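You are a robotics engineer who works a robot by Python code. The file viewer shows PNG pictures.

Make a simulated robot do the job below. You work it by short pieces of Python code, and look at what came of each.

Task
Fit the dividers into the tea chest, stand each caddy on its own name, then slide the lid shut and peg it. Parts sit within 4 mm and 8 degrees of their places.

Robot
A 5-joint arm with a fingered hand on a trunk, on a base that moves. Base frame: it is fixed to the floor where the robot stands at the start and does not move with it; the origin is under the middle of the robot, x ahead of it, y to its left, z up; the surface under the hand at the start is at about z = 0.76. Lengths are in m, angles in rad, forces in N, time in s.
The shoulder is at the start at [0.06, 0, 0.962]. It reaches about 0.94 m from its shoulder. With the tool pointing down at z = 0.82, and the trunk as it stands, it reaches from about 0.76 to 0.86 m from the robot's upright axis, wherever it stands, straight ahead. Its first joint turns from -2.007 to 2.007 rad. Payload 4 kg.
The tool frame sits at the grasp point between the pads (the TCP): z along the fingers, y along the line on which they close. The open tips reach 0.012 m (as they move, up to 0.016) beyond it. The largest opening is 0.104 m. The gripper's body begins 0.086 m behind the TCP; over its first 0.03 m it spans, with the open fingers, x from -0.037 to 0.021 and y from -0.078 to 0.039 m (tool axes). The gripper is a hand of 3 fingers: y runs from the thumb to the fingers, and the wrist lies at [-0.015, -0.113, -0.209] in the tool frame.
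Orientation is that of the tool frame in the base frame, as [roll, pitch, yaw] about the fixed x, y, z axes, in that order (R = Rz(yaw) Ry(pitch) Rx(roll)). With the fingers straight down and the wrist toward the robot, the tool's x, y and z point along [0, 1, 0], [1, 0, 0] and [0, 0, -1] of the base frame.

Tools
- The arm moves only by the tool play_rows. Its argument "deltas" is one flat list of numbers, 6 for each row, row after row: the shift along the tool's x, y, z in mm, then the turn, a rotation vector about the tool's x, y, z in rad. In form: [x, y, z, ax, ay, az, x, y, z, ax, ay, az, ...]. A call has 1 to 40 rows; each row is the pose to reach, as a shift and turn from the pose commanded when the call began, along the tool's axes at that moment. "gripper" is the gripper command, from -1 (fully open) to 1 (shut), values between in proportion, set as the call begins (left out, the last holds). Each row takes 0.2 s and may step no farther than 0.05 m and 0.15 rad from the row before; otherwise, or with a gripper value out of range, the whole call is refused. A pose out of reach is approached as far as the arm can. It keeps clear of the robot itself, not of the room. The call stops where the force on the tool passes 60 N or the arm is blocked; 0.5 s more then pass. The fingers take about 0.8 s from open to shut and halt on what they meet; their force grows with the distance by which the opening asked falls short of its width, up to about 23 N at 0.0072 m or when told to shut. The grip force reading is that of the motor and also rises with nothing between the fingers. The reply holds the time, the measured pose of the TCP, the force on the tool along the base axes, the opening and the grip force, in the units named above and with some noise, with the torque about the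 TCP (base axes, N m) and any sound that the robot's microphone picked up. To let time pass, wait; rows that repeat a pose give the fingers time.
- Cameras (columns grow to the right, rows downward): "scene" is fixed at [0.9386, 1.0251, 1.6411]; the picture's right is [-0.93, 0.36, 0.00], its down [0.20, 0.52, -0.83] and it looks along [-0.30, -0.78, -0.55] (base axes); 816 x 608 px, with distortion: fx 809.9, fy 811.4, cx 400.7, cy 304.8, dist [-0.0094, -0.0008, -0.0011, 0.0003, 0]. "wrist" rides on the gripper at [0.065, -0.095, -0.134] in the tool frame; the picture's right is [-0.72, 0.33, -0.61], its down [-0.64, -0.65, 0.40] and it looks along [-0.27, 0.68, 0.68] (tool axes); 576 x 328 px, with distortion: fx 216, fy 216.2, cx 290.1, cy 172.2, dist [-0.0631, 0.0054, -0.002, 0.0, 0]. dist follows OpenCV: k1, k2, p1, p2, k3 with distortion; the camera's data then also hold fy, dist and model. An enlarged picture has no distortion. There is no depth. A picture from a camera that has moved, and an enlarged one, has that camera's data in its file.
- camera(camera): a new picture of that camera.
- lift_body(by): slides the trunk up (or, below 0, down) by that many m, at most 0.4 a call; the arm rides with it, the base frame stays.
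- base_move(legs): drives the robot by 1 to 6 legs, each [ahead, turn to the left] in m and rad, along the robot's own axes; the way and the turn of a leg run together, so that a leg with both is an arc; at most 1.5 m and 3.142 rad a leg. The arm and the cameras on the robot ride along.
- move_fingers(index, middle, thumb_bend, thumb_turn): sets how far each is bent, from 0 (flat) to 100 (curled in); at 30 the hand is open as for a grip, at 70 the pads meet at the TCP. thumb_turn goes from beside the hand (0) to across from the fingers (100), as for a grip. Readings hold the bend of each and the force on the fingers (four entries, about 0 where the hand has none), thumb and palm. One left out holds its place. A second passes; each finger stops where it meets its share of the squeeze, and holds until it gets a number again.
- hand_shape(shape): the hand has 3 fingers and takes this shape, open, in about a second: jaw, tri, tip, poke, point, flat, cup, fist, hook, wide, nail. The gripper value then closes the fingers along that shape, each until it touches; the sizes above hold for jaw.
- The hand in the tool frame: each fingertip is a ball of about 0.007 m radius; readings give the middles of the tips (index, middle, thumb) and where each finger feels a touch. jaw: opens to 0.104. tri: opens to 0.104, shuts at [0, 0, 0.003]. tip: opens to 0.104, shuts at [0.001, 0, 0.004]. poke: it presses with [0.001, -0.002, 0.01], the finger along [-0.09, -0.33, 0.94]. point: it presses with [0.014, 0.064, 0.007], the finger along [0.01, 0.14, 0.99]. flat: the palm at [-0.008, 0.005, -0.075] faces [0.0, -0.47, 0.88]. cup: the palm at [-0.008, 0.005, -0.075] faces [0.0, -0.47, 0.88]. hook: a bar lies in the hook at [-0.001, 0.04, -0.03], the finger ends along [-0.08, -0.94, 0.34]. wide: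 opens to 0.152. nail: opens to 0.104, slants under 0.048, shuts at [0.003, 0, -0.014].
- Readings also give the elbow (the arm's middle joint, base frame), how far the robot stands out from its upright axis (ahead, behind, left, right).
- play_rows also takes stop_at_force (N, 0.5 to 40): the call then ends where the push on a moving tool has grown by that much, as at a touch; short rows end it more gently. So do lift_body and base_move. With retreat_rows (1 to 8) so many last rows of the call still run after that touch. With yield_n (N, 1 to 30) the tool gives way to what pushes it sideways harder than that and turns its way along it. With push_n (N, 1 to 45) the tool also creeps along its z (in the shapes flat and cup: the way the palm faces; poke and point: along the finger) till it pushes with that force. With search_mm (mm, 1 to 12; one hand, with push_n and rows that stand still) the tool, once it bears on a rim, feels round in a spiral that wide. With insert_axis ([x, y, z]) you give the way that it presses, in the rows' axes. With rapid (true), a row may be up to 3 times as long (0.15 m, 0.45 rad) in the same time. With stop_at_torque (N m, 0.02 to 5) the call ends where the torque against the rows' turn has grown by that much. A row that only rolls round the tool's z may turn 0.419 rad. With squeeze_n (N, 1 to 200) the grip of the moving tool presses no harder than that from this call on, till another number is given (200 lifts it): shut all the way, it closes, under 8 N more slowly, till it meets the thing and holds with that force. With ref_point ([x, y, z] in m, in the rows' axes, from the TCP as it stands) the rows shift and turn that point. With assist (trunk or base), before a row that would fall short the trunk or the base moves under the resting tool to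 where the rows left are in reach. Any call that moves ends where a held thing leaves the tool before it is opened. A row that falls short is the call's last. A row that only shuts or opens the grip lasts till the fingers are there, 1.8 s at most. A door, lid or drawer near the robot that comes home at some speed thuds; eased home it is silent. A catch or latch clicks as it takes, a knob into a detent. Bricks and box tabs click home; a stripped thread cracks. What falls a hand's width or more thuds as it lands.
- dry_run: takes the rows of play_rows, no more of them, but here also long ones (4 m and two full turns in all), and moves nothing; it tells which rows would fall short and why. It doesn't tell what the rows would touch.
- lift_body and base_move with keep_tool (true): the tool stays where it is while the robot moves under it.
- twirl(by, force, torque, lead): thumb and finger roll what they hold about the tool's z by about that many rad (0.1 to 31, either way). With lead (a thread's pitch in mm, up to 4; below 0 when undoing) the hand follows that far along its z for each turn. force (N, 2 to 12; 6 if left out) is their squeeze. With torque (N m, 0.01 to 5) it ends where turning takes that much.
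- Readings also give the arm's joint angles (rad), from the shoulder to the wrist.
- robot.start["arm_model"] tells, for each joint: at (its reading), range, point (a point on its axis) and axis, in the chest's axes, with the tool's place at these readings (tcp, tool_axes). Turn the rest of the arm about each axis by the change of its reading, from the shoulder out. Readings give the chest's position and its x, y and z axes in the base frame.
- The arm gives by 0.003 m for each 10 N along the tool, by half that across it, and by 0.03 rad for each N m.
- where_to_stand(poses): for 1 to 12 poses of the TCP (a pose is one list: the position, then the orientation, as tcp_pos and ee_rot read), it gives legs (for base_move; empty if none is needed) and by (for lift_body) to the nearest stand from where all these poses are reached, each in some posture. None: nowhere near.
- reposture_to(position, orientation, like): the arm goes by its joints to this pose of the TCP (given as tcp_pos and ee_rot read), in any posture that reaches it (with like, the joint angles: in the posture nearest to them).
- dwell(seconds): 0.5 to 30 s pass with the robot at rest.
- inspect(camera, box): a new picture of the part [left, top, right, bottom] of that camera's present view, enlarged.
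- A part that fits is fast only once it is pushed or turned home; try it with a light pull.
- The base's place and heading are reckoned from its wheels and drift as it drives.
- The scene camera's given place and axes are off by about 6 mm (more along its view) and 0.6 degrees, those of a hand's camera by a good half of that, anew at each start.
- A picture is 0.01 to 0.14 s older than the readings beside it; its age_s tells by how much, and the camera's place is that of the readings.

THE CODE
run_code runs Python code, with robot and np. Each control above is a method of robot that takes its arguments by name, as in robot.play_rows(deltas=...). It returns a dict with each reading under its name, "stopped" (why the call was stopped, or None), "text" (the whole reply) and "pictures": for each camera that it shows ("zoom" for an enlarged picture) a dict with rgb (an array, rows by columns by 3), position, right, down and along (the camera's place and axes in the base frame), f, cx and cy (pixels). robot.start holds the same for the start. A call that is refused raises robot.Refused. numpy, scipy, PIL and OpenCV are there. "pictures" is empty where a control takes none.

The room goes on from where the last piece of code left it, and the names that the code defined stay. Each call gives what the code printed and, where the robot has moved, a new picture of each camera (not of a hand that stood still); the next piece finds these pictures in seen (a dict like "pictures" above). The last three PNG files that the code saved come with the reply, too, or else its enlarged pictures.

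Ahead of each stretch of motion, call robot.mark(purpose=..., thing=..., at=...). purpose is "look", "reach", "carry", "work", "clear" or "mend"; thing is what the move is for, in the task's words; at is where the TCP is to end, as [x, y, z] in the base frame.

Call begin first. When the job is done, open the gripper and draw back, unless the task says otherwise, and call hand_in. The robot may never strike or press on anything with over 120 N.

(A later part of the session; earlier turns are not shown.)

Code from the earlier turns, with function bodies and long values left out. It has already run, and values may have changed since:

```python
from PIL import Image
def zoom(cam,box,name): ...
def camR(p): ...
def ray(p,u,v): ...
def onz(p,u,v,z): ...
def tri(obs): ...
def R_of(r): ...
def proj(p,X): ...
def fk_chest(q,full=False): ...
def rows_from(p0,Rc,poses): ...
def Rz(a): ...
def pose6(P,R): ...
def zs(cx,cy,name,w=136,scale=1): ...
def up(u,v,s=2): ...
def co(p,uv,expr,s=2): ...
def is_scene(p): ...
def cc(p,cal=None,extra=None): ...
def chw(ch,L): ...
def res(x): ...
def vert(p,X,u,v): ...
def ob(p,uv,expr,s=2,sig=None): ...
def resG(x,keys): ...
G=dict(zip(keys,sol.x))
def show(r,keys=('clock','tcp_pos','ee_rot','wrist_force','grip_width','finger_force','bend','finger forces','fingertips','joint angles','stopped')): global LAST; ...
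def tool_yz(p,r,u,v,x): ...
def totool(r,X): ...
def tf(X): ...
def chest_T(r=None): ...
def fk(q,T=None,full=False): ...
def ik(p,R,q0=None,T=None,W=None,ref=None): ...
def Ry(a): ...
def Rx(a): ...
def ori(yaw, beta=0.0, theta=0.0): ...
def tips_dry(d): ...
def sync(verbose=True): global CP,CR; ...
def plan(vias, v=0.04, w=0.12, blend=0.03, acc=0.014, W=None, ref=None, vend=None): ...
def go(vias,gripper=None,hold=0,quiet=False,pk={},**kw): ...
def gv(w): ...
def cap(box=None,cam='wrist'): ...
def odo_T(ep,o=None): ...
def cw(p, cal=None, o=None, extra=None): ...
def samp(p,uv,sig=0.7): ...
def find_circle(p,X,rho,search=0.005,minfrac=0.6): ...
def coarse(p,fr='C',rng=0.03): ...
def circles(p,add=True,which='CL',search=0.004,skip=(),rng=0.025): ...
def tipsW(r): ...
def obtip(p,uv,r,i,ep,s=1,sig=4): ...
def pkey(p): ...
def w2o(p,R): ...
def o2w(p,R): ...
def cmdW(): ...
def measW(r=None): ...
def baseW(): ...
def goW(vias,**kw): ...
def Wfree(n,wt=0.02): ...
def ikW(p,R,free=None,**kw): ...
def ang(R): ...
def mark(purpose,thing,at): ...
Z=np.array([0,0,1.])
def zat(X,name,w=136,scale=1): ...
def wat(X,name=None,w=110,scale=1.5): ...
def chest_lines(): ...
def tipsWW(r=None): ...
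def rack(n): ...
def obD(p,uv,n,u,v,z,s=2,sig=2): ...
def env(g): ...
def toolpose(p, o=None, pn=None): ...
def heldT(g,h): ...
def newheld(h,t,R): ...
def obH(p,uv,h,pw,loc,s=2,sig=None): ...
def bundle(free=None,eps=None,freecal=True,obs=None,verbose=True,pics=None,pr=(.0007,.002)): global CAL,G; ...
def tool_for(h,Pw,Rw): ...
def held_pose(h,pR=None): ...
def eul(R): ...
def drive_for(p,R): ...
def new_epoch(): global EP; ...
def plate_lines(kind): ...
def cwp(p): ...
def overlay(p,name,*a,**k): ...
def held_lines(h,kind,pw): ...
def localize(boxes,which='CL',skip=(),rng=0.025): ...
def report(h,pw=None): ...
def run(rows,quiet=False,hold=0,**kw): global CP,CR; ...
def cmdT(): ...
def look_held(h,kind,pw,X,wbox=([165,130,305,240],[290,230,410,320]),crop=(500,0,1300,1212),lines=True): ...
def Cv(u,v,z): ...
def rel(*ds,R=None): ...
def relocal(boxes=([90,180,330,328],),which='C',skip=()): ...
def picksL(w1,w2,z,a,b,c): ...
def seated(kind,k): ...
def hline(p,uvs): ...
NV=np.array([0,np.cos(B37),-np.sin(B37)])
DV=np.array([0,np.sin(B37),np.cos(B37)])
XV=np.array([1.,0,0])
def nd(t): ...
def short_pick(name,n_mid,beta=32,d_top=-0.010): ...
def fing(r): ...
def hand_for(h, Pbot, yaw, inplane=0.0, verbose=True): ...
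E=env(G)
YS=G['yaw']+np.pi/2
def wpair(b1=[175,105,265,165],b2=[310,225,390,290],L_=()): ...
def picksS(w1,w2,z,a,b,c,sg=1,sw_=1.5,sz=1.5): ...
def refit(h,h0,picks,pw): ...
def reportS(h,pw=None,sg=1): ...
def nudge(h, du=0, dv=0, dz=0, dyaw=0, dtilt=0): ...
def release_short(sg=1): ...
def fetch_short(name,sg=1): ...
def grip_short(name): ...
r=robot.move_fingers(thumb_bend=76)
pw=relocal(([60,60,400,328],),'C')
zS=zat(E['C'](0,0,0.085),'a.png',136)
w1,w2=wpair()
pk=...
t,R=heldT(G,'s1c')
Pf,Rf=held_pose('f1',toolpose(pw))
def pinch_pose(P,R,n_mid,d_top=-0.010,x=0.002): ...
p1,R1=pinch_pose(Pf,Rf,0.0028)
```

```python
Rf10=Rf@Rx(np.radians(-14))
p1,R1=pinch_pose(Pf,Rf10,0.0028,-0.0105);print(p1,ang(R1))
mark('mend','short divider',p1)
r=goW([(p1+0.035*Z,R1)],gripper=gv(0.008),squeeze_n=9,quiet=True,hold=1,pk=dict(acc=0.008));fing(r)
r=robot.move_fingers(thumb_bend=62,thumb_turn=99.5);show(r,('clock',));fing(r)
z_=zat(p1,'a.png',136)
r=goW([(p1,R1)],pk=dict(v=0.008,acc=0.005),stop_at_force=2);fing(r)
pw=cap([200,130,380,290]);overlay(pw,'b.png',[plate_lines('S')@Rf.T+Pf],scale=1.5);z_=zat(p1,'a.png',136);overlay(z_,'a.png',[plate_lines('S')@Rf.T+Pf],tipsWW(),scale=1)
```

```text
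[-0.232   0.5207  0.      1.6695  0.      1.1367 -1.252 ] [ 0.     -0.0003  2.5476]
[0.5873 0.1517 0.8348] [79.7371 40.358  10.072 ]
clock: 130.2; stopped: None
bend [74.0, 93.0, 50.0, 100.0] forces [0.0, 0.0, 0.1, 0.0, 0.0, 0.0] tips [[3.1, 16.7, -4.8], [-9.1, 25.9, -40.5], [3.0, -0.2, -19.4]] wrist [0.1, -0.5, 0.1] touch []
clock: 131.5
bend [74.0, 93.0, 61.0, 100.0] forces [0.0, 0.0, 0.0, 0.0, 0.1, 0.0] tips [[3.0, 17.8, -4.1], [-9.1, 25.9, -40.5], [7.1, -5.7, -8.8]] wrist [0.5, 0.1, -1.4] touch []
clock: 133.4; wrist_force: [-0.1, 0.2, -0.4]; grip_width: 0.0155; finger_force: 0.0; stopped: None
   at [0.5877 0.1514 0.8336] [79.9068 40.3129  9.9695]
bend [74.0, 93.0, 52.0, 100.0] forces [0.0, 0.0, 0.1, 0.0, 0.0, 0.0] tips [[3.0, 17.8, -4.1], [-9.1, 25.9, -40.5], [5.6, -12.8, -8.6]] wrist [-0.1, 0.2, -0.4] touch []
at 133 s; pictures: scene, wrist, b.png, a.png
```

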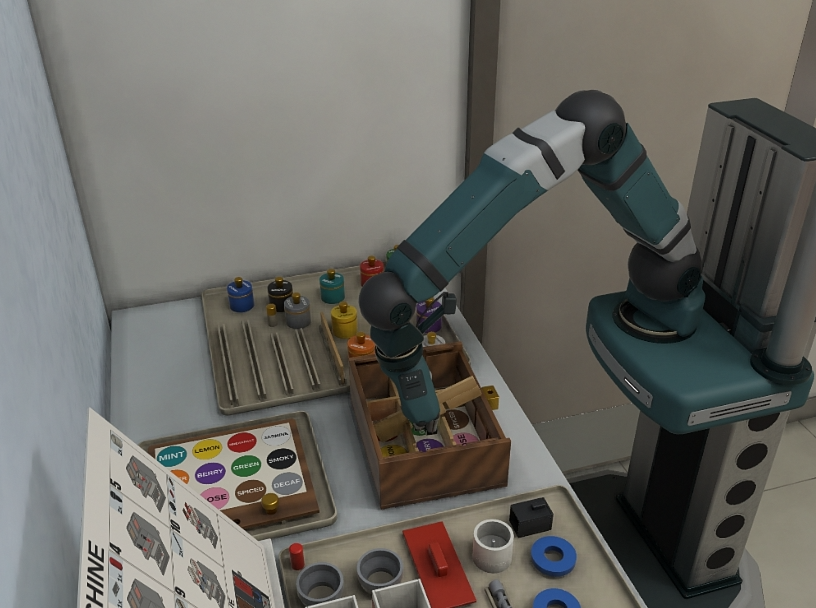

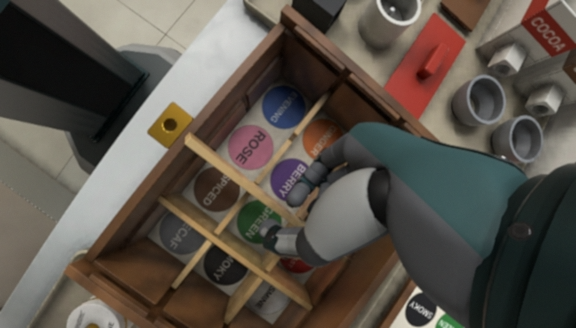

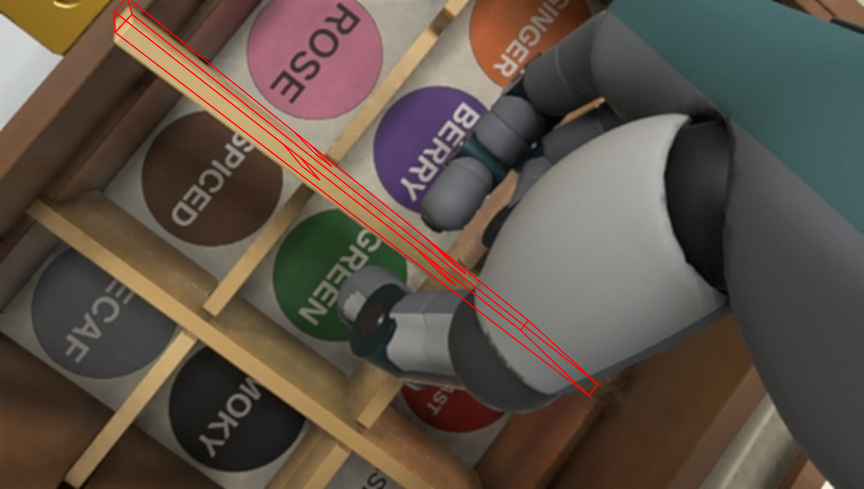

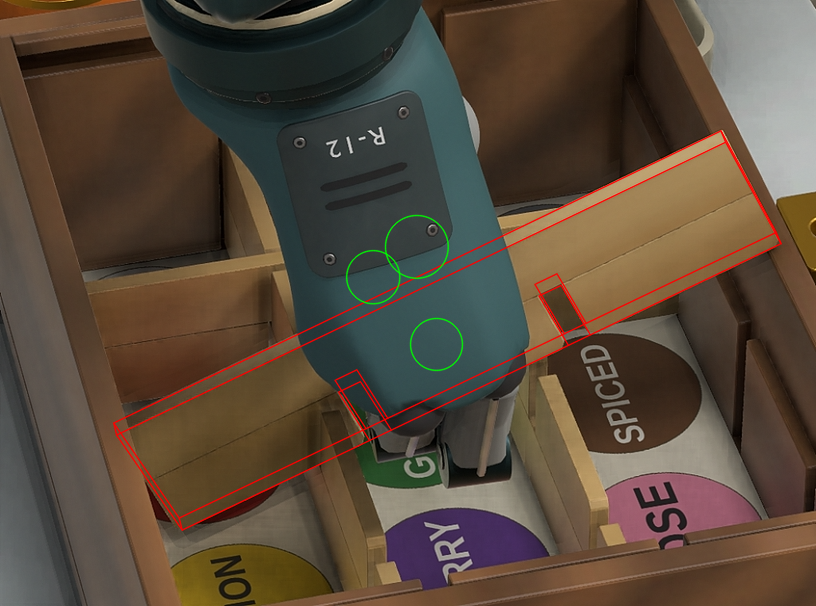

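```python
p2,R2=pinch_pose(Pf,Rf10,0.0078,-0.0105)
goW([(p2,R2)],pk=dict(acc=0.004),quiet=True)
r=robot.move_fingers(thumb_bend=78,thumb_turn=100);show(r,('clock',));fing(r)
r=robot.dwell(seconds=0.6);show(r,('clock',));fing(r)
pw=cap([200,130,380,290]);overlay(pw,'b.png',[plate_lines('S')@Rf.T+Pf],scale=1.5)
```

```text
[-0.2219  0.5162  0.      1.6757  0.      1.1343 -1.262 ] [ 0.     -0.0003  2.4351]
clock: 134.2; stopped: None
clock: 135.3
bend [74.0, 93.0, 73.0, 100.0] forces [4.7, 0.1, 0.0, 0.0, 5.1, 0.0] tips [[2.0, 18.8, -3.1], [-9.1, 25.9, -40.5], [4.5, 0.0, -2.0]] wrist [-0.2, -0.1, 2.2] touch [[0.2, 10.3, -1.4], None, [4.8, 5.8, -4.2]]
clock: 135.9
bend [74.0, 93.0, 74.0, 100.0] forces [5.0, 0.0, 0.1, 0.0, 5.3, 0.1] tips [[2.0, 18.8, -3.1], [-9.1, 25.9, -40.5], [4.5, 0.0, -2.0]] wrist [-0.4, -0.6, 2.7] touch [[0.3, 11.0, -1.8], None, [4.9, 6.8, -4.7]]
at 136 s; pictures: scene, wrist, b.png
```

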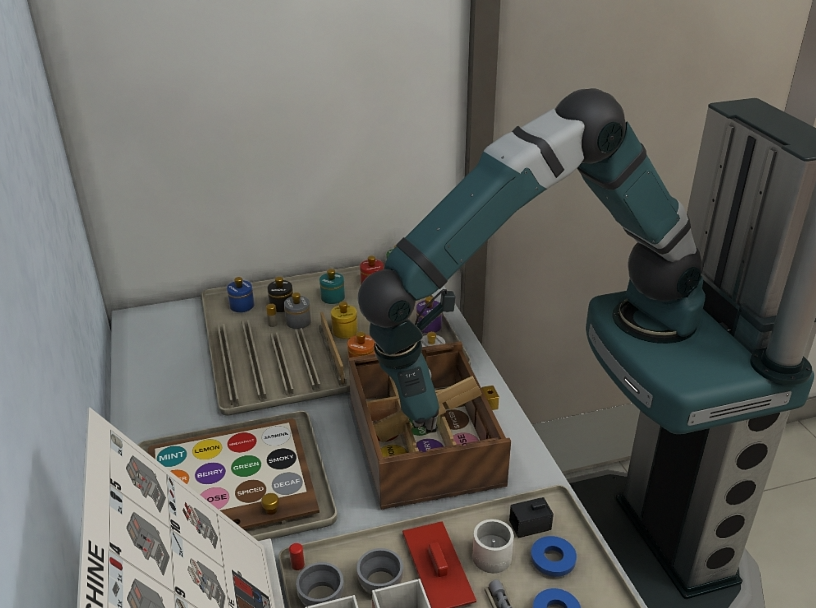

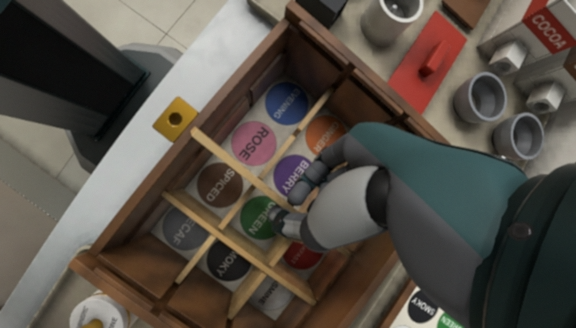

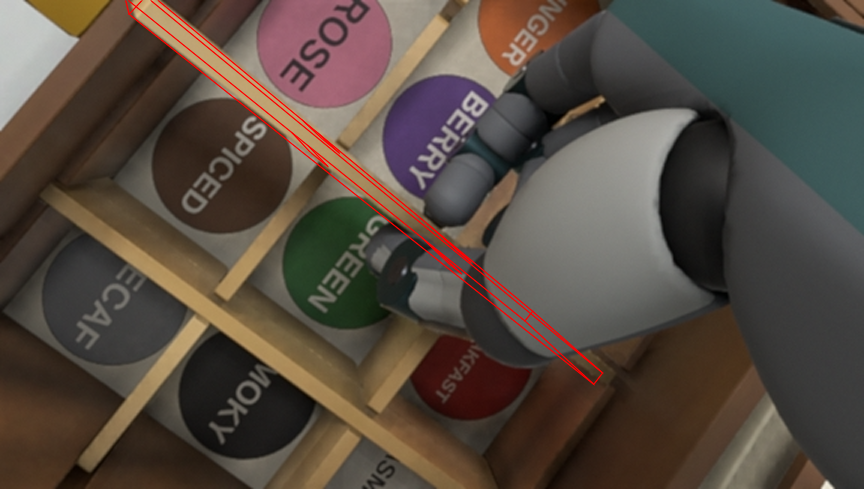

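```python
pm,Rm=toolpose(pw);newheld('f2',Rm.T@(Pf-pm)+0.001*NV,Rm.T@Rf@Rz(np.radians(-2))@Ry(np.radians(6)))
ph,Rh=hand_for('f2',E['C'](-0.001,0,G['H']+0.011),YS);p0,Rc0=cmdW();mark('mend','short divider',ph)
r=goW([(p0+0.032*Z,Rc0),(ph,Rh)],pk=dict(v=0.014,w=0.07,acc=0.005,blend=0.012));fing(r)
pw=relocal(([60,60,400,328],),'C');zS=zat(E['C'](0,0,0.085),'a.png',136);overlay(zS,'a.png',[held_lines('f2','S',pw)],scale=1.5);w1,w2=wpair([185,115,275,175],[290,215,370,280])
```

```text
hand [0.5877 0.1473 0.8958] [ 82.5524  33.1535 -14.166 ] q [-0.2252  0.1535  0.      1.992   0.      0.7403 -1.3112] plate yaw,inplane,lean [ 0.      0.     -0.1351]
clock: 138.4; wrist_force: [-0.2, -0.8, 0.0]; grip_width: 0.0036; finger_force: 4.5; stopped: None
   at [0.5863 0.1471 0.8948] [ 82.3705  33.1509 -13.9229]
bend [73.0, 93.0, 75.0, 100.0] forces [4.7, 0.0, 0.1, 0.1, 4.7, 0.0] tips [[2.9, 19.3, -2.7], [-9.1, 25.9, -40.5], [5.2, 0.4, -0.5]] wrist [-0.2, -0.8, 0.0] touch [[6.3, 12.0, -1.1], None, [4.2, 6.0, 0.5]]
9 circles
at 138 s; pictures: scene, wrist, a.png, b.png
```

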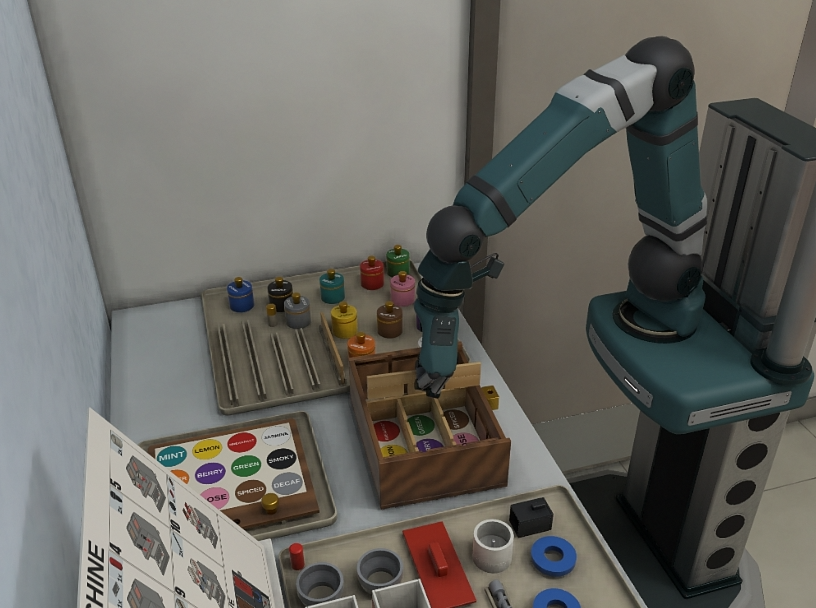

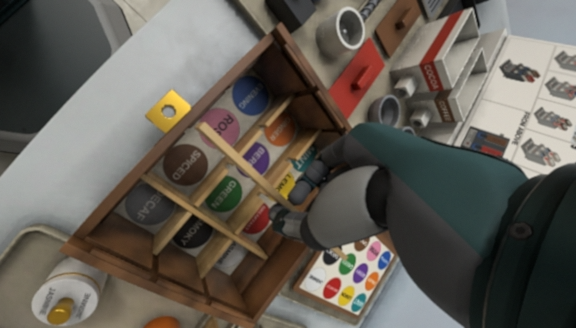

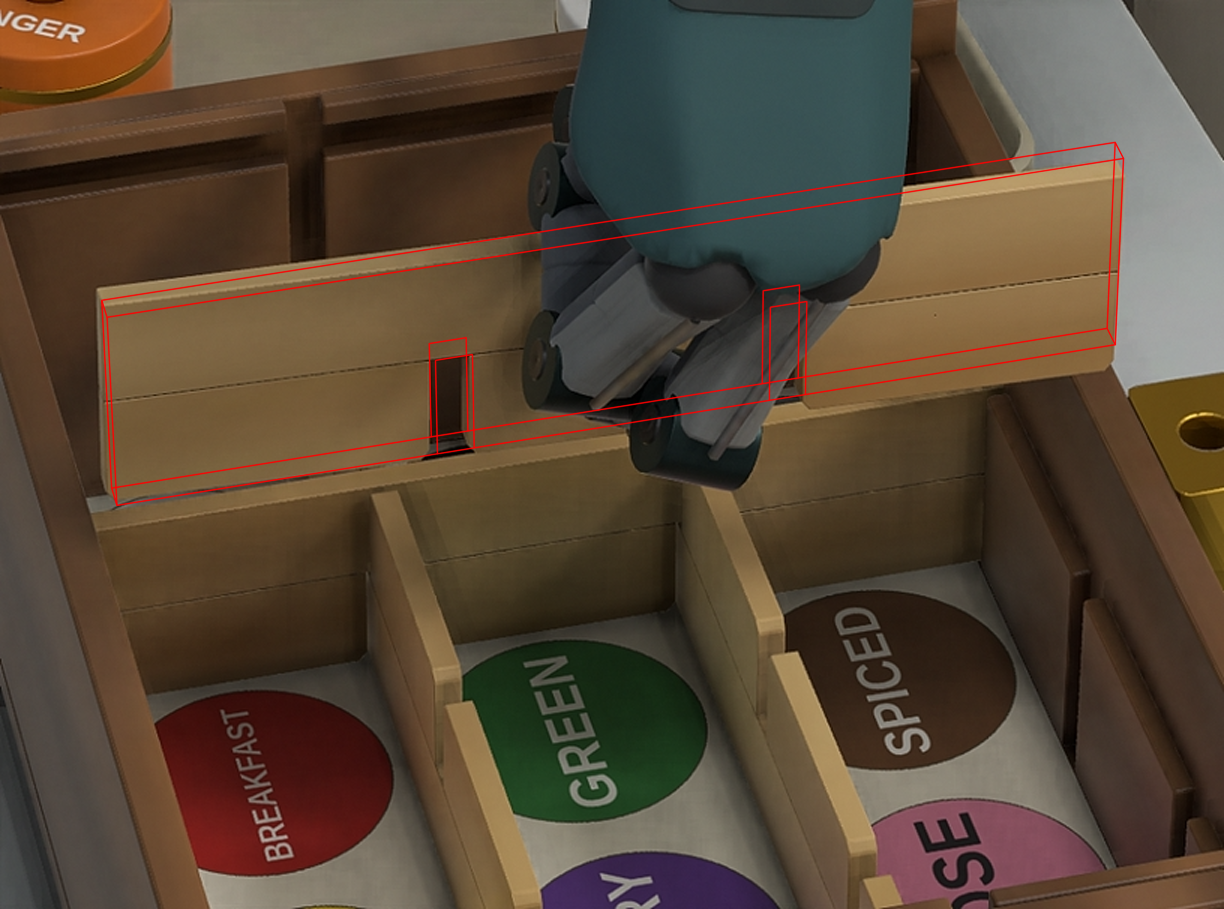

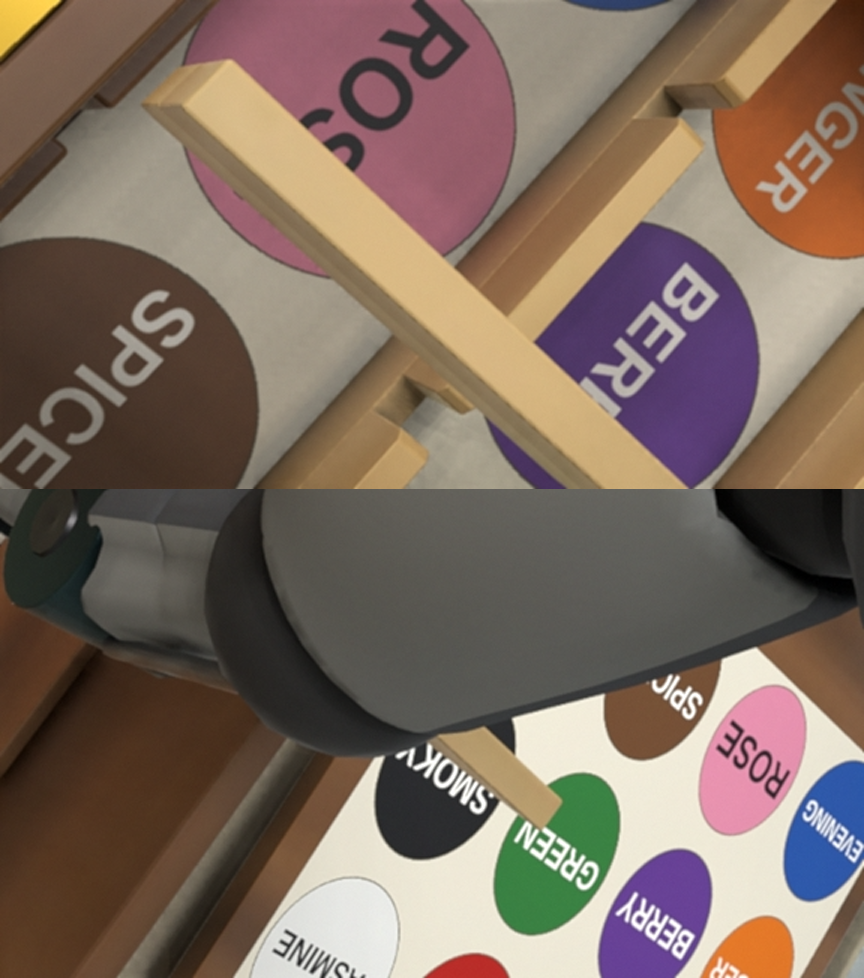

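```python
refit('f3','f2',picksS(w1,w2,zS,[(185,107),(231,59),(143,104)],[(543,340),(563,311)],[(102,303),(106,402),(1122,176),(1117,272),(117,505),(1105,368),(97,288),(1116,160)]),pw)
reportS('f3',pw);reportS('f3')
def correction(h,pw,v,sg=1):
    P,R=held_pose(h,toolpose(pw));Pb=Rz(-G['yaw'])@(P+R@np.array([0,0,-G['dh']])-env(G)['C'](0,0,0))*1000;e=eul(Rz(-G['yaw']-sg*np.pi/2)@R)
    return -Pb[0],v*1000-Pb[1],Pb[2],-e[0],-e[1],e[2]
print(correction('f3',pw,0))
```

```text
in hand [ 2.1 10.1 -9.8] [-2.1579 12.8163  1.7915]
  lower corner [86.4  2.  96.5]  lower corner [-84.6   4.6  93.1] yaw,inplane,lean [-0.8761 -1.1317 -2.4175]
  lower corner [85.3  1.5 94.6]  lower corner [-85.8   4.1  91.6] yaw,inplane,lean [-0.8987 -0.9878 -2.4609]
(np.float64(-0.8949538364998681), np.float64(-3.2736822004189685), np.float64(94.81940772497455), np.float64(0.876079317110233), np.float64(1.1317066165278373), np.float64(-2.4175234734827487))
at 138 s; pictures: none, as the robot has not moved
```

```python
du,dv,zb,dy,dt,ln=correction('f3',pw,0)
a=nudge('f3',du+0.2,dv,-6,dy,dt)
mark('work','short divider',a[0]-0.085*Z)
r=goW([a,(a[0]-0.030*Z,a[1])],pk=dict(v=0.008,acc=0.004,blend=0.003))
z_=zat(E['C'](0,0,0.06),'a.png',136);pw=relocal(([60,60,400,328],),'C');overlay(z_,'a.png',[held_lines('f3','S',pw)],scale=1.3);reportS('f3',pw);fing(r)
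```

```text
clock: 140.1; wrist_force: [0.4, 0.3, -0.3]; grip_width: 0.0038; finger_force: 5.4; stopped: None
   at [0.5854 0.1437 0.8613] [ 83.5164  33.8958 -12.9488]
6 circles
  lower corner [86.  -0.3 60. ]  lower corner [-85.1  -0.6  60. ] yaw,inplane,lean [ 0.1211  0.0245 -1.8792]
bend [73.0, 93.0, 75.0, 100.0] forces [4.8, 0.0, 0.1, 0.0, 4.8, 0.1] tips [[2.9, 19.3, -2.7], [-9.1, 25.9, -40.5], [6.2, 0.3, -0.6]] wrist [0.4, 0.3, -0.3] touch [[6.2, 10.9, -0.7], None, [4.6, 6.1, -0.4]]
at 140 s; pictures: scene, wrist, a.png
```

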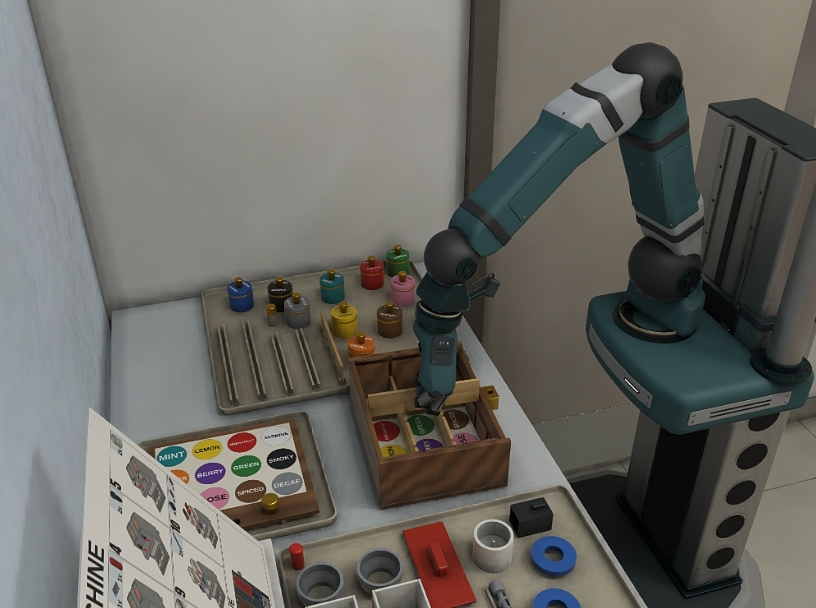

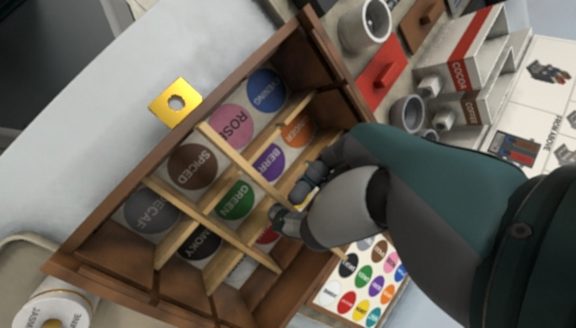

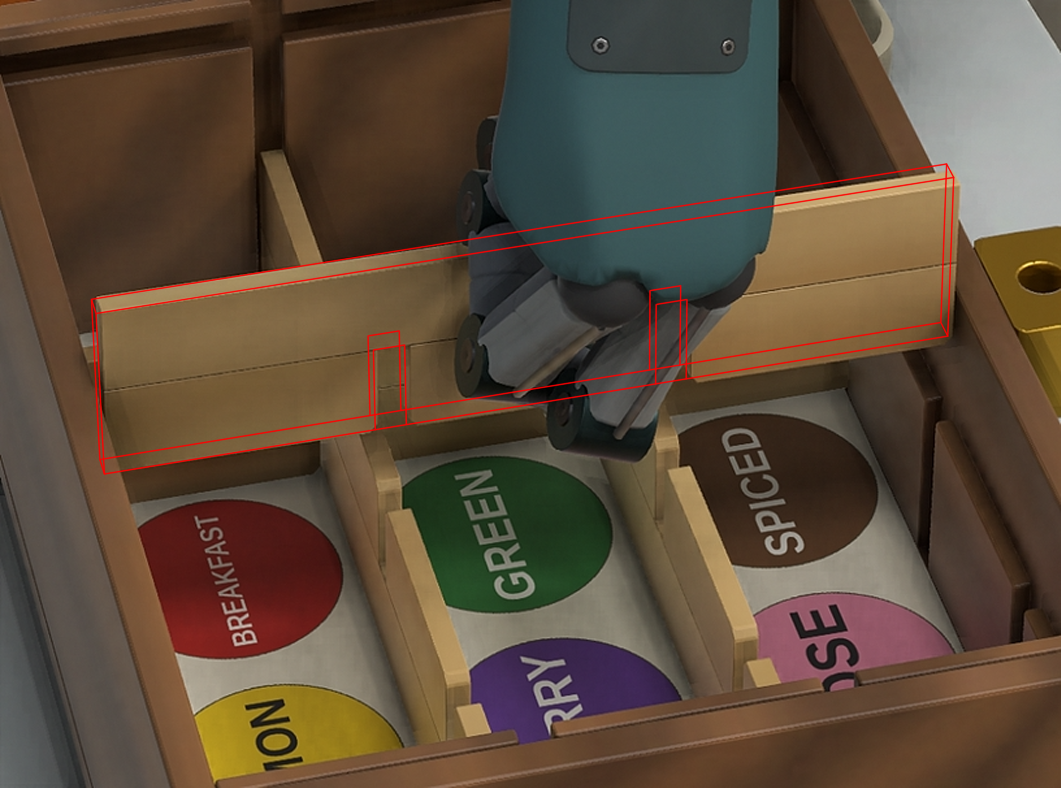

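```python
zS=z_;w1,w2=wpair([185,115,275,175],[290,215,370,280],[held_lines('f3','S',pw),chest_lines()])
```

```text
at 140 s; pictures: b.png
```

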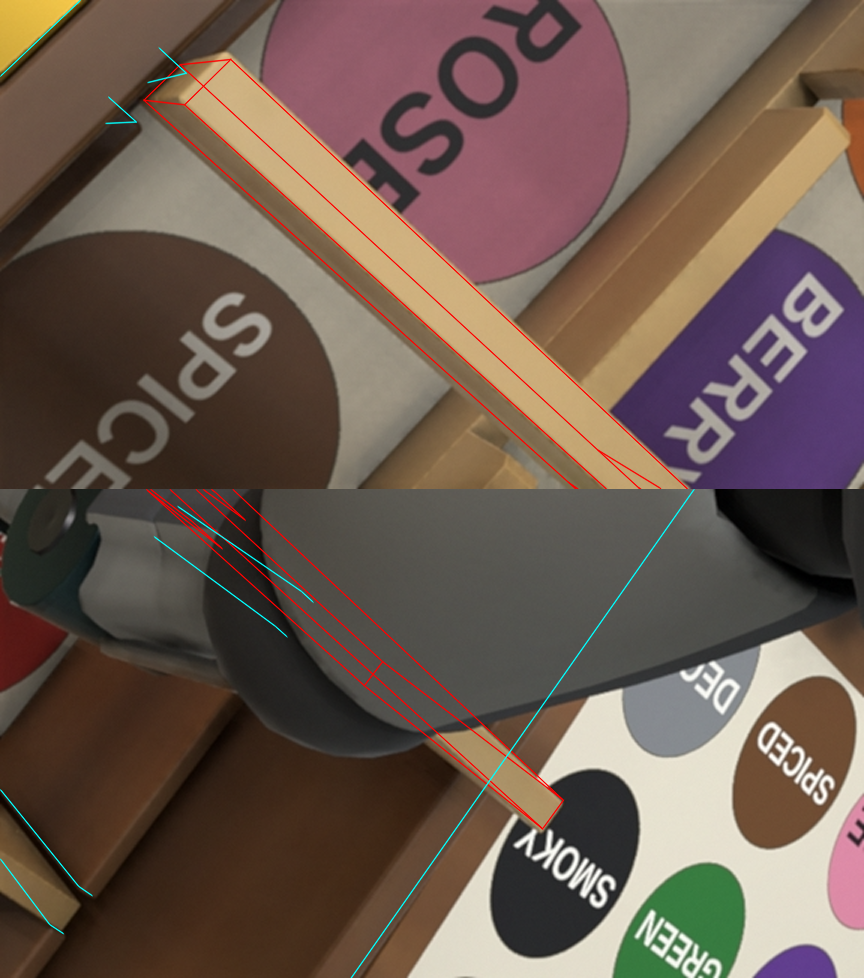

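```python
a=nudge('f3',0,0.3,-12,0,0.4)
r=goW([a,(a[0]-0.018*Z,a[1])],pk=dict(v=0.005,acc=0.004,blend=0.002),stop_at_force=1.5)
z_=zat(E['C'](0,0,0.05),'a.png',136);pw=relocal(([60,60,400,328],),'C');overlay(z_,'a.png',[held_lines('f3','S',pw)],scale=1.0);reportS('f3',pw);fing(r)
```

```text
clock: 141.5; wrist_force: [0.4, 0.7, -0.5]; grip_width: 0.0038; finger_force: 4.6; stopped: stopped in row 4: the force on the tool changed by as much as was asked; the commanded pose now lies on the row's line, as far along as the tool got
   at [0.5878 0.1444 0.8504] [ 83.5737  33.8385 -12.8916]
    ["stopped in row 4: the force on the tool changed by as much as was asked; the commanded pose now lies on the row's line, as far along as the tool got"]
cmd [0.5946 0.1463 0.8495] [-2.5507  0.2199  3.0368] meas [0.5952, 0.1459, 0.8504] [-2.551, 0.225, 3.037]
8 circles
  lower corner [87.1  0.4 49. ]  lower corner [-84.   -0.1  49.5] yaw,inplane,lean [ 0.1538  0.1771 -1.8414]
bend [73.0, 93.0, 75.0, 100.0] forces [4.7, 0.1, 0.0, 0.0, 4.8, 0.0] tips [[2.9, 19.3, -2.7], [-9.1, 25.9, -40.5], [6.2, 0.3, -0.6]] wrist [0.4, 0.7, -0.5] touch [[5.8, 11.2, 0.2], None, [6.0, 6.4, -0.0]]
at 141 s; pictures: scene, wrist, a.png
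```

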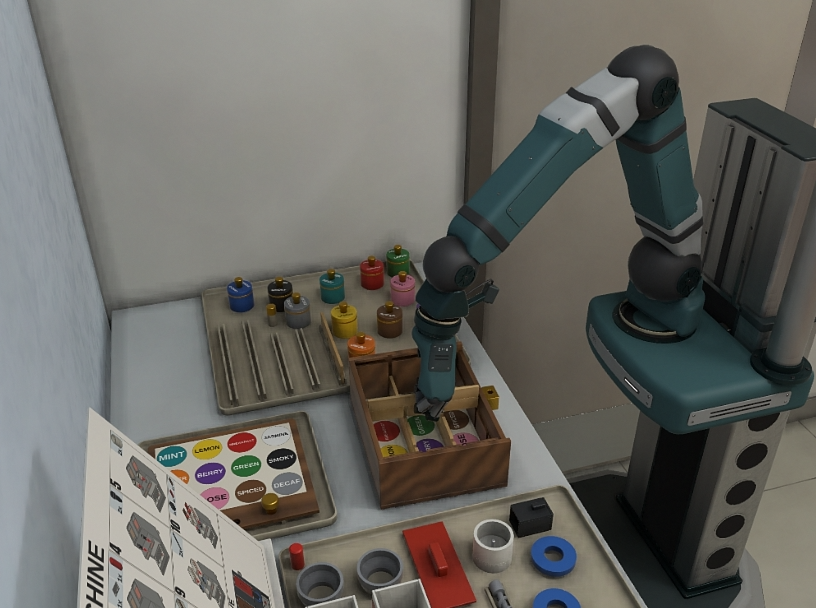

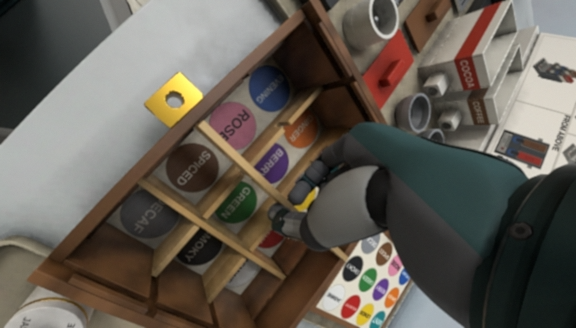

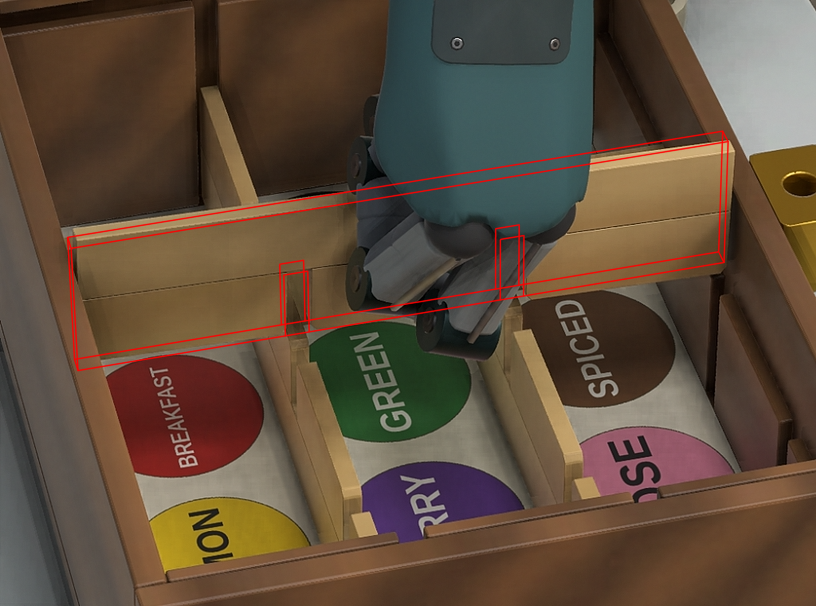

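```python
zS=zat(E['C'](0,0,0.07),'a.png',136,1.5);w1,w2=wpair([185,115,275,175],[290,215,370,280])
```

```text
at 141 s; pictures: a.png, b.png
```

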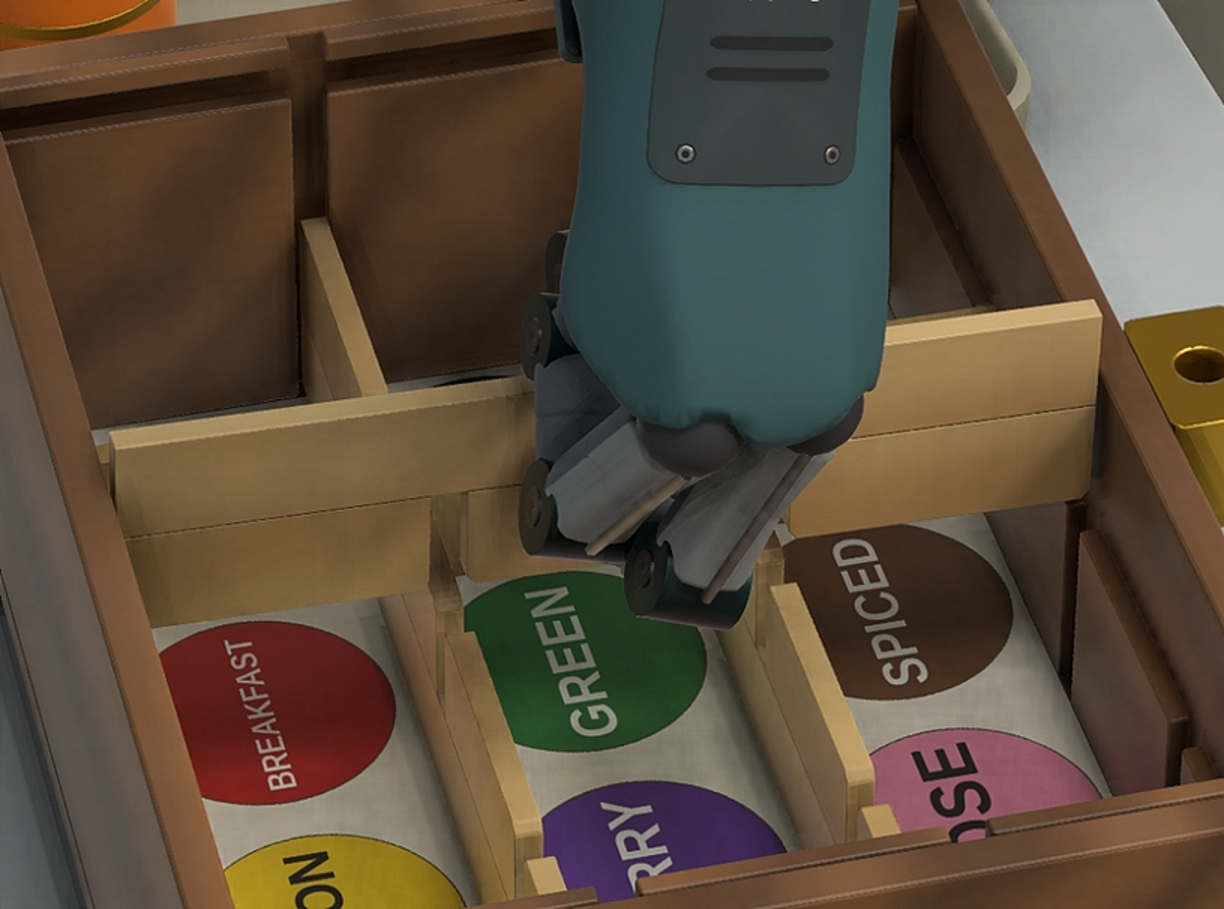

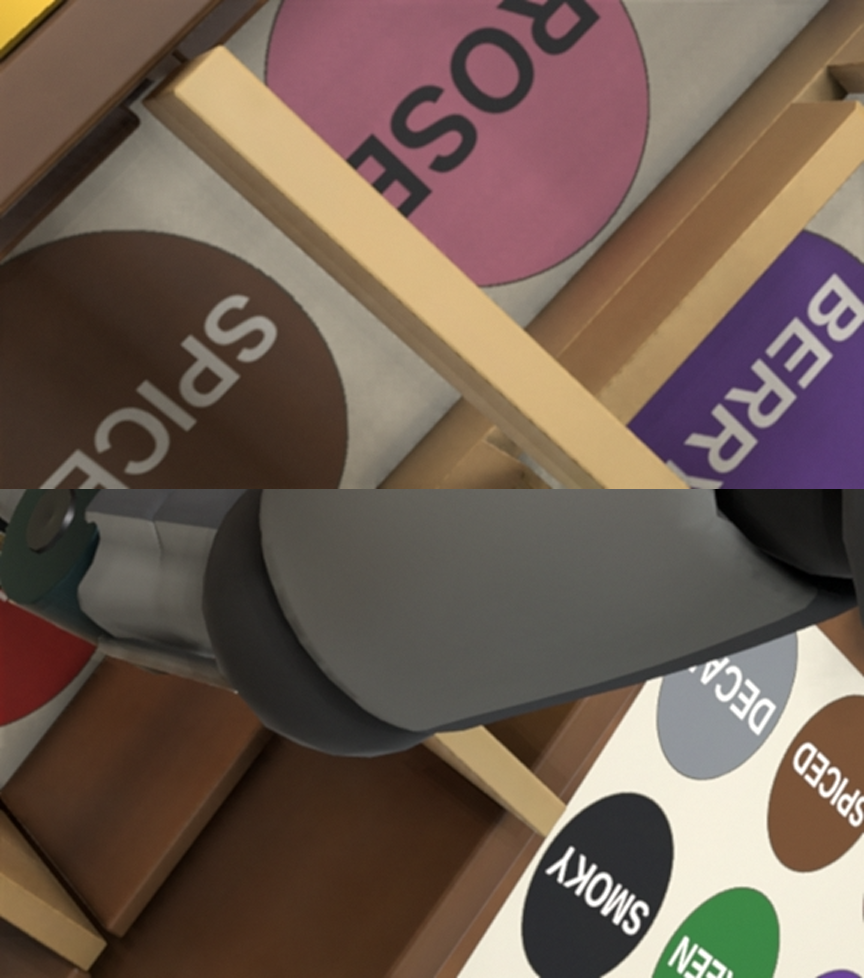

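```python
refit('f4','f3',picksS(w1,w2,zS,[(177,91),(220,44),(144,100)],[(546,348),(567,319)],[(114,449),None,(1102,316),(1095,406),None,(1081,499),(109,432),(1093,299)])+[(zS,(431*2/1.5,497*2/1.5),'td/2,-p/2-sw/2,hm-dh'),(zS,(461*2/1.5,493*2/1.5),'td/2,-p/2+sw/2,hm-dh')],pw)
reportS('f4',pw);du,dv,zb,dy,dt,ln=correction('f4',pw,0);print(du,dv,zb,dy,dt,ln)
a=nudge('f4',du-0.2,dv,-2,dy,dt)
r=goW([a,(a[0]-0.018*Z,a[1])],pk=dict(v=0.004,acc=0.003,blend=0.001,w=0.02),stop_at_force=1.5)
z_=zat(E['C'](0,0,0.05),'a.png',136);pw=relocal(([60,60,400,328],),'C');overlay(z_,'a.png',[held_lines('f4','S',pw)],scale=1.0);reportS('f4',pw);fing(r)
```

```text
in hand [ 3.2 10.1 -9.9] [-2.4857 11.4499  2.1763]
  lower corner [86.7 -0.4 50.9]  lower corner [-84.4   0.5  46.8] yaw,inplane,lean [-0.315  -1.384  -1.3996]
-1.1583167552812457 -0.06319102805581903 48.866575898645515 0.3150395055318749 1.3840067280617427 -1.3995862985361553
clock: 143.2; wrist_force: [0.2, 0.7, -0.2]; grip_width: 0.0038; finger_force: 4.7; stopped: stopped in row 6: the force on the tool changed by as much as was asked; the commanded pose now lies on the row's line, as far along as the tool got
   at [0.5879 0.1441 0.8391] [ 84.0894  34.2395 -11.3446]
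    ["stopped in row 6: the force on the tool changed by as much as was asked; the commanded pose now lies on the row's line, as far along as the tool got"]
cmd [0.5941 0.1466 0.8385] [-2.5432  0.1959  3.0439] meas [0.5953, 0.1456, 0.8391] [-2.544, 0.198, 3.046]
7 circles
  lower corner [86.   0.5 36.2]  lower corner [-85.1  -0.4  37. ] yaw,inplane,lean [ 0.3036  0.2789 -1.029 ]
bend [73.0, 93.0, 75.0, 100.0] forces [4.8, 0.1, 0.0, 0.0, 4.7, 0.0] tips [[2.8, 18.5, -2.2], [-9.1, 25.9, -40.5], [6.2, 0.3, -0.6]] wrist [0.2, 0.7, -0.2] touch [[6.3, 12.2, 0.8], None, [4.1, 6.7, 0.1]]
at 143 s; pictures: scene, wrist, a.png
```

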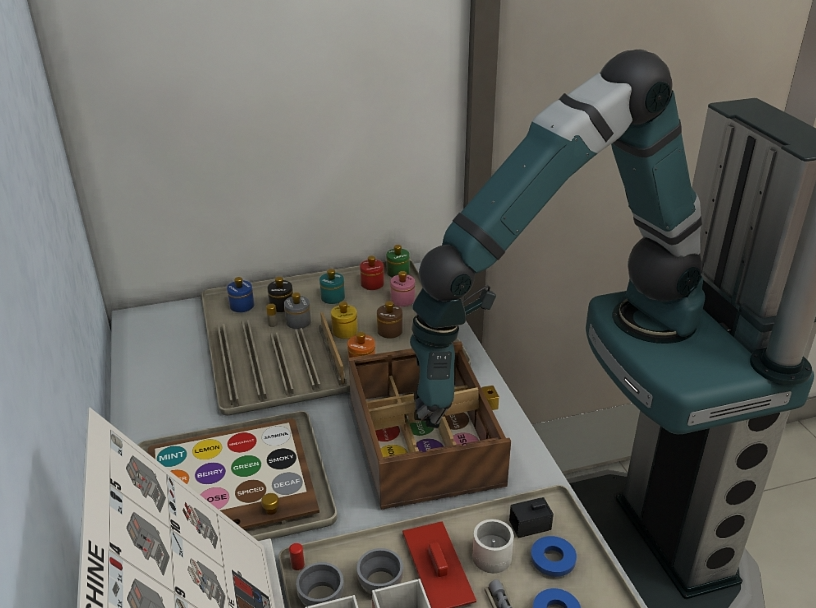

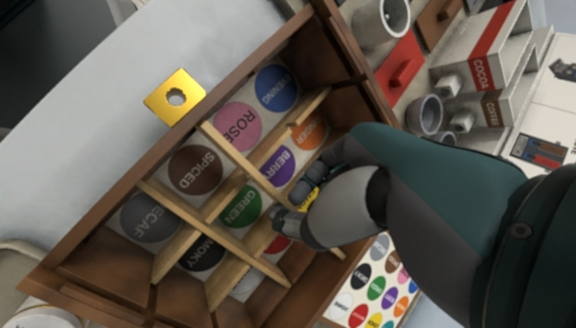

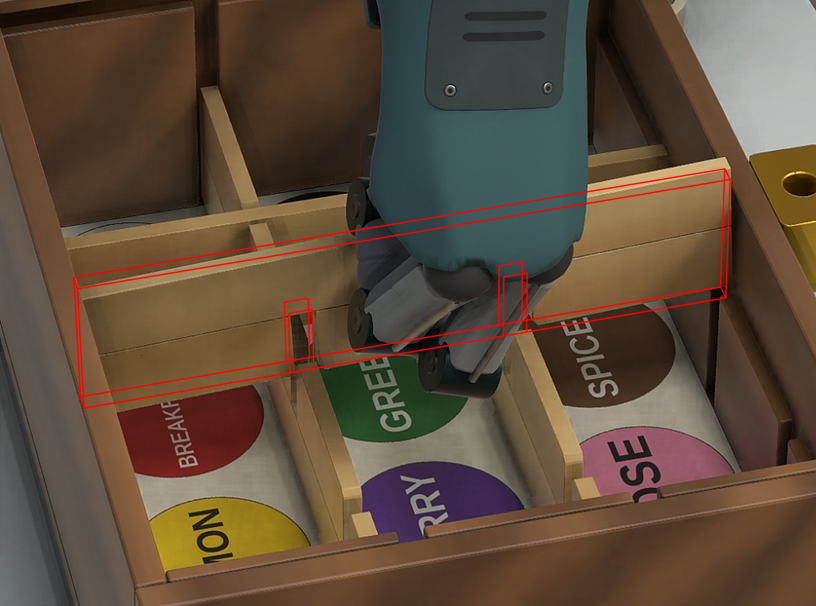

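```python
zS=zat(E['C'](-0.06,0,0.05),'a.png',136);Image.fromarray(zS['rgb'][150:450,380:680]).resize((900,900),Image.BICUBIC).save('a.png')
w1,w2=wpair([180,110,250,150],[290,215,370,280],[chest_lines()])
```

```text
at 143 s; pictures: a.png, b.png
```

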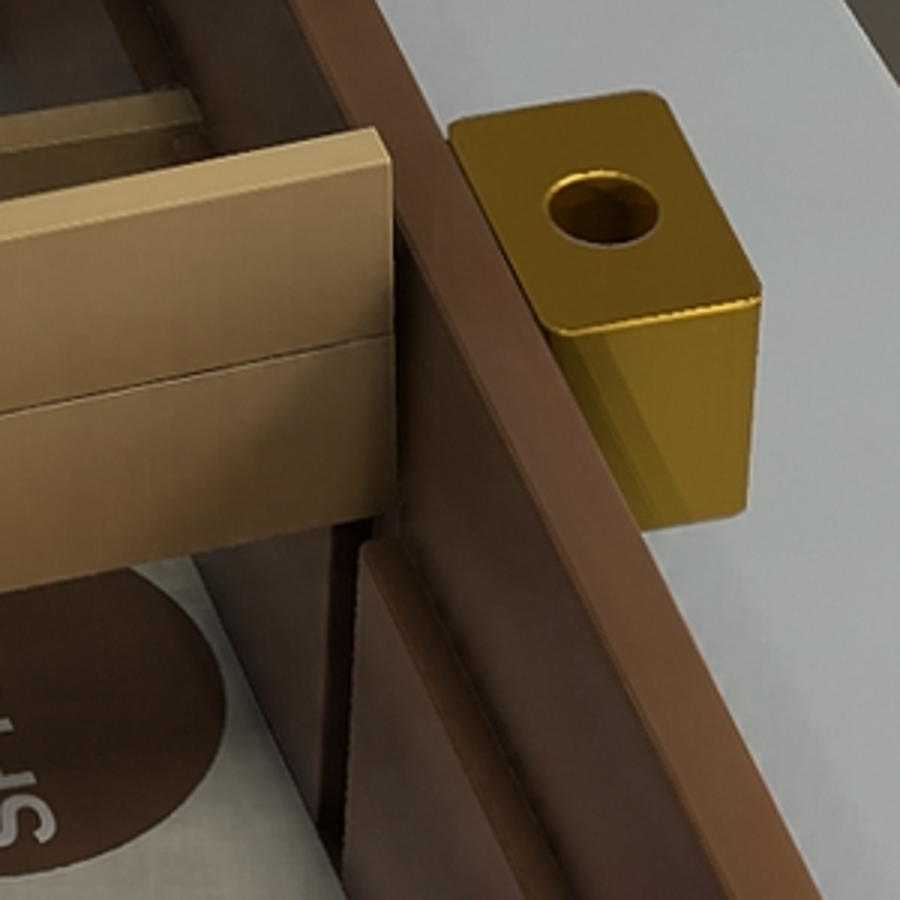

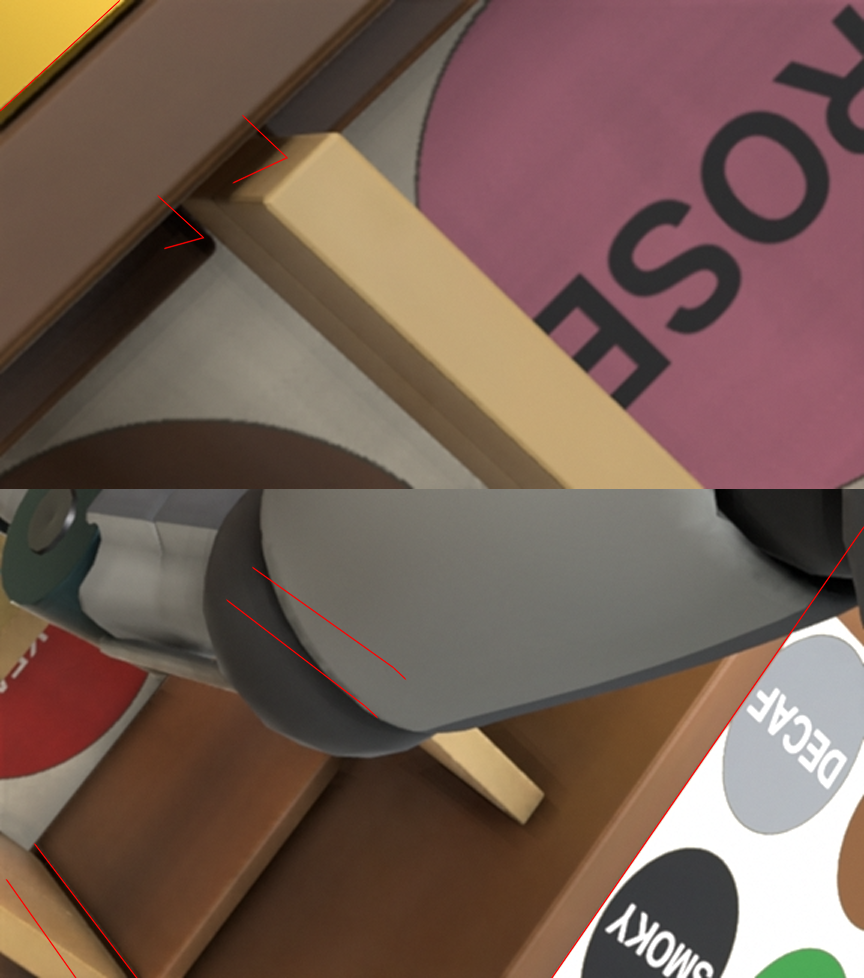

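```python
t,R=heldT(G,'f4');c0=t+R@np.array([0,0,-0.010]);R2=R@Rx(np.radians(2.2));newheld('f5',c0-R2@np.array([0,0,-0.010]),R2);reportS('f5',pw)
a=nudge('f5',0,0.2,1.2,0,0);b=nudge('f5',0.3,0.6,1.5,-0.5,-0.2);c=nudge('f5',0.4,0.6,-1,-0.5,-2.4)
r=run(plan([w2o(*a),w2o(*b)],v=0.001,acc=0.002,w=0.01,blend=0.0003),quiet=True)
r=goW([c,(c[0]-0.008*Z,c[1])],pk=dict(v=0.003,acc=0.003,blend=0.001,w=0.015),stop_at_force=1.5)
z_=zat(E['C'](0,0,0.05),'a.png',136);pw=relocal(([60,60,400,328],),'C');overlay(z_,'a.png',[held_lines('f5','S',pw)],scale=1.0);reportS('f5',pw);fing(r)
```

```text
lower corner [84.8  0.5 32.9]  lower corner [-86.2  -0.5  40.3] yaw,inplane,lean [ 0.3432  2.4786 -1.0299]
clock: 143.9; stopped: None
clock: 145.0; wrist_force: [-0.3, 0.0, -0.5]; grip_width: 0.0037; finger_force: 4.7; stopped: stopped in row 3: the force on the tool changed by as much as was asked; the commanded pose now lies on the row's line, as far along as the tool got
   at [0.5872 0.1462 0.8389] [ 83.1726  33.8385 -12.4332]
    ["stopped in row 3: the force on the tool changed by as much as was asked; the commanded pose now lies on the row's line, as far along as the tool got"]
cmd [0.5938 0.1468 0.8393] [-2.5533  0.2245  3.0329] meas [0.5946, 0.1477, 0.8389] [-2.551, 0.217, 3.03]
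9 circles
  lower corner [84.4  0.2 35.9]  lower corner [-86.6   1.7  39.9] yaw,inplane,lean [-0.4789  1.3339 -1.5935]
bend [73.0, 93.0, 75.0, 100.0] forces [4.7, 0.1, 0.0, 0.1, 4.8, 0.0] tips [[2.8, 18.5, -2.2], [-9.1, 25.9, -40.5], [5.2, 0.7, -0.9]] wrist [-0.3, 0.0, -0.5] touch [[3.6, 10.4, -0.0], None, [5.3, 6.9, -0.4]]
at 145 s; pictures: scene, wrist, a.png
```

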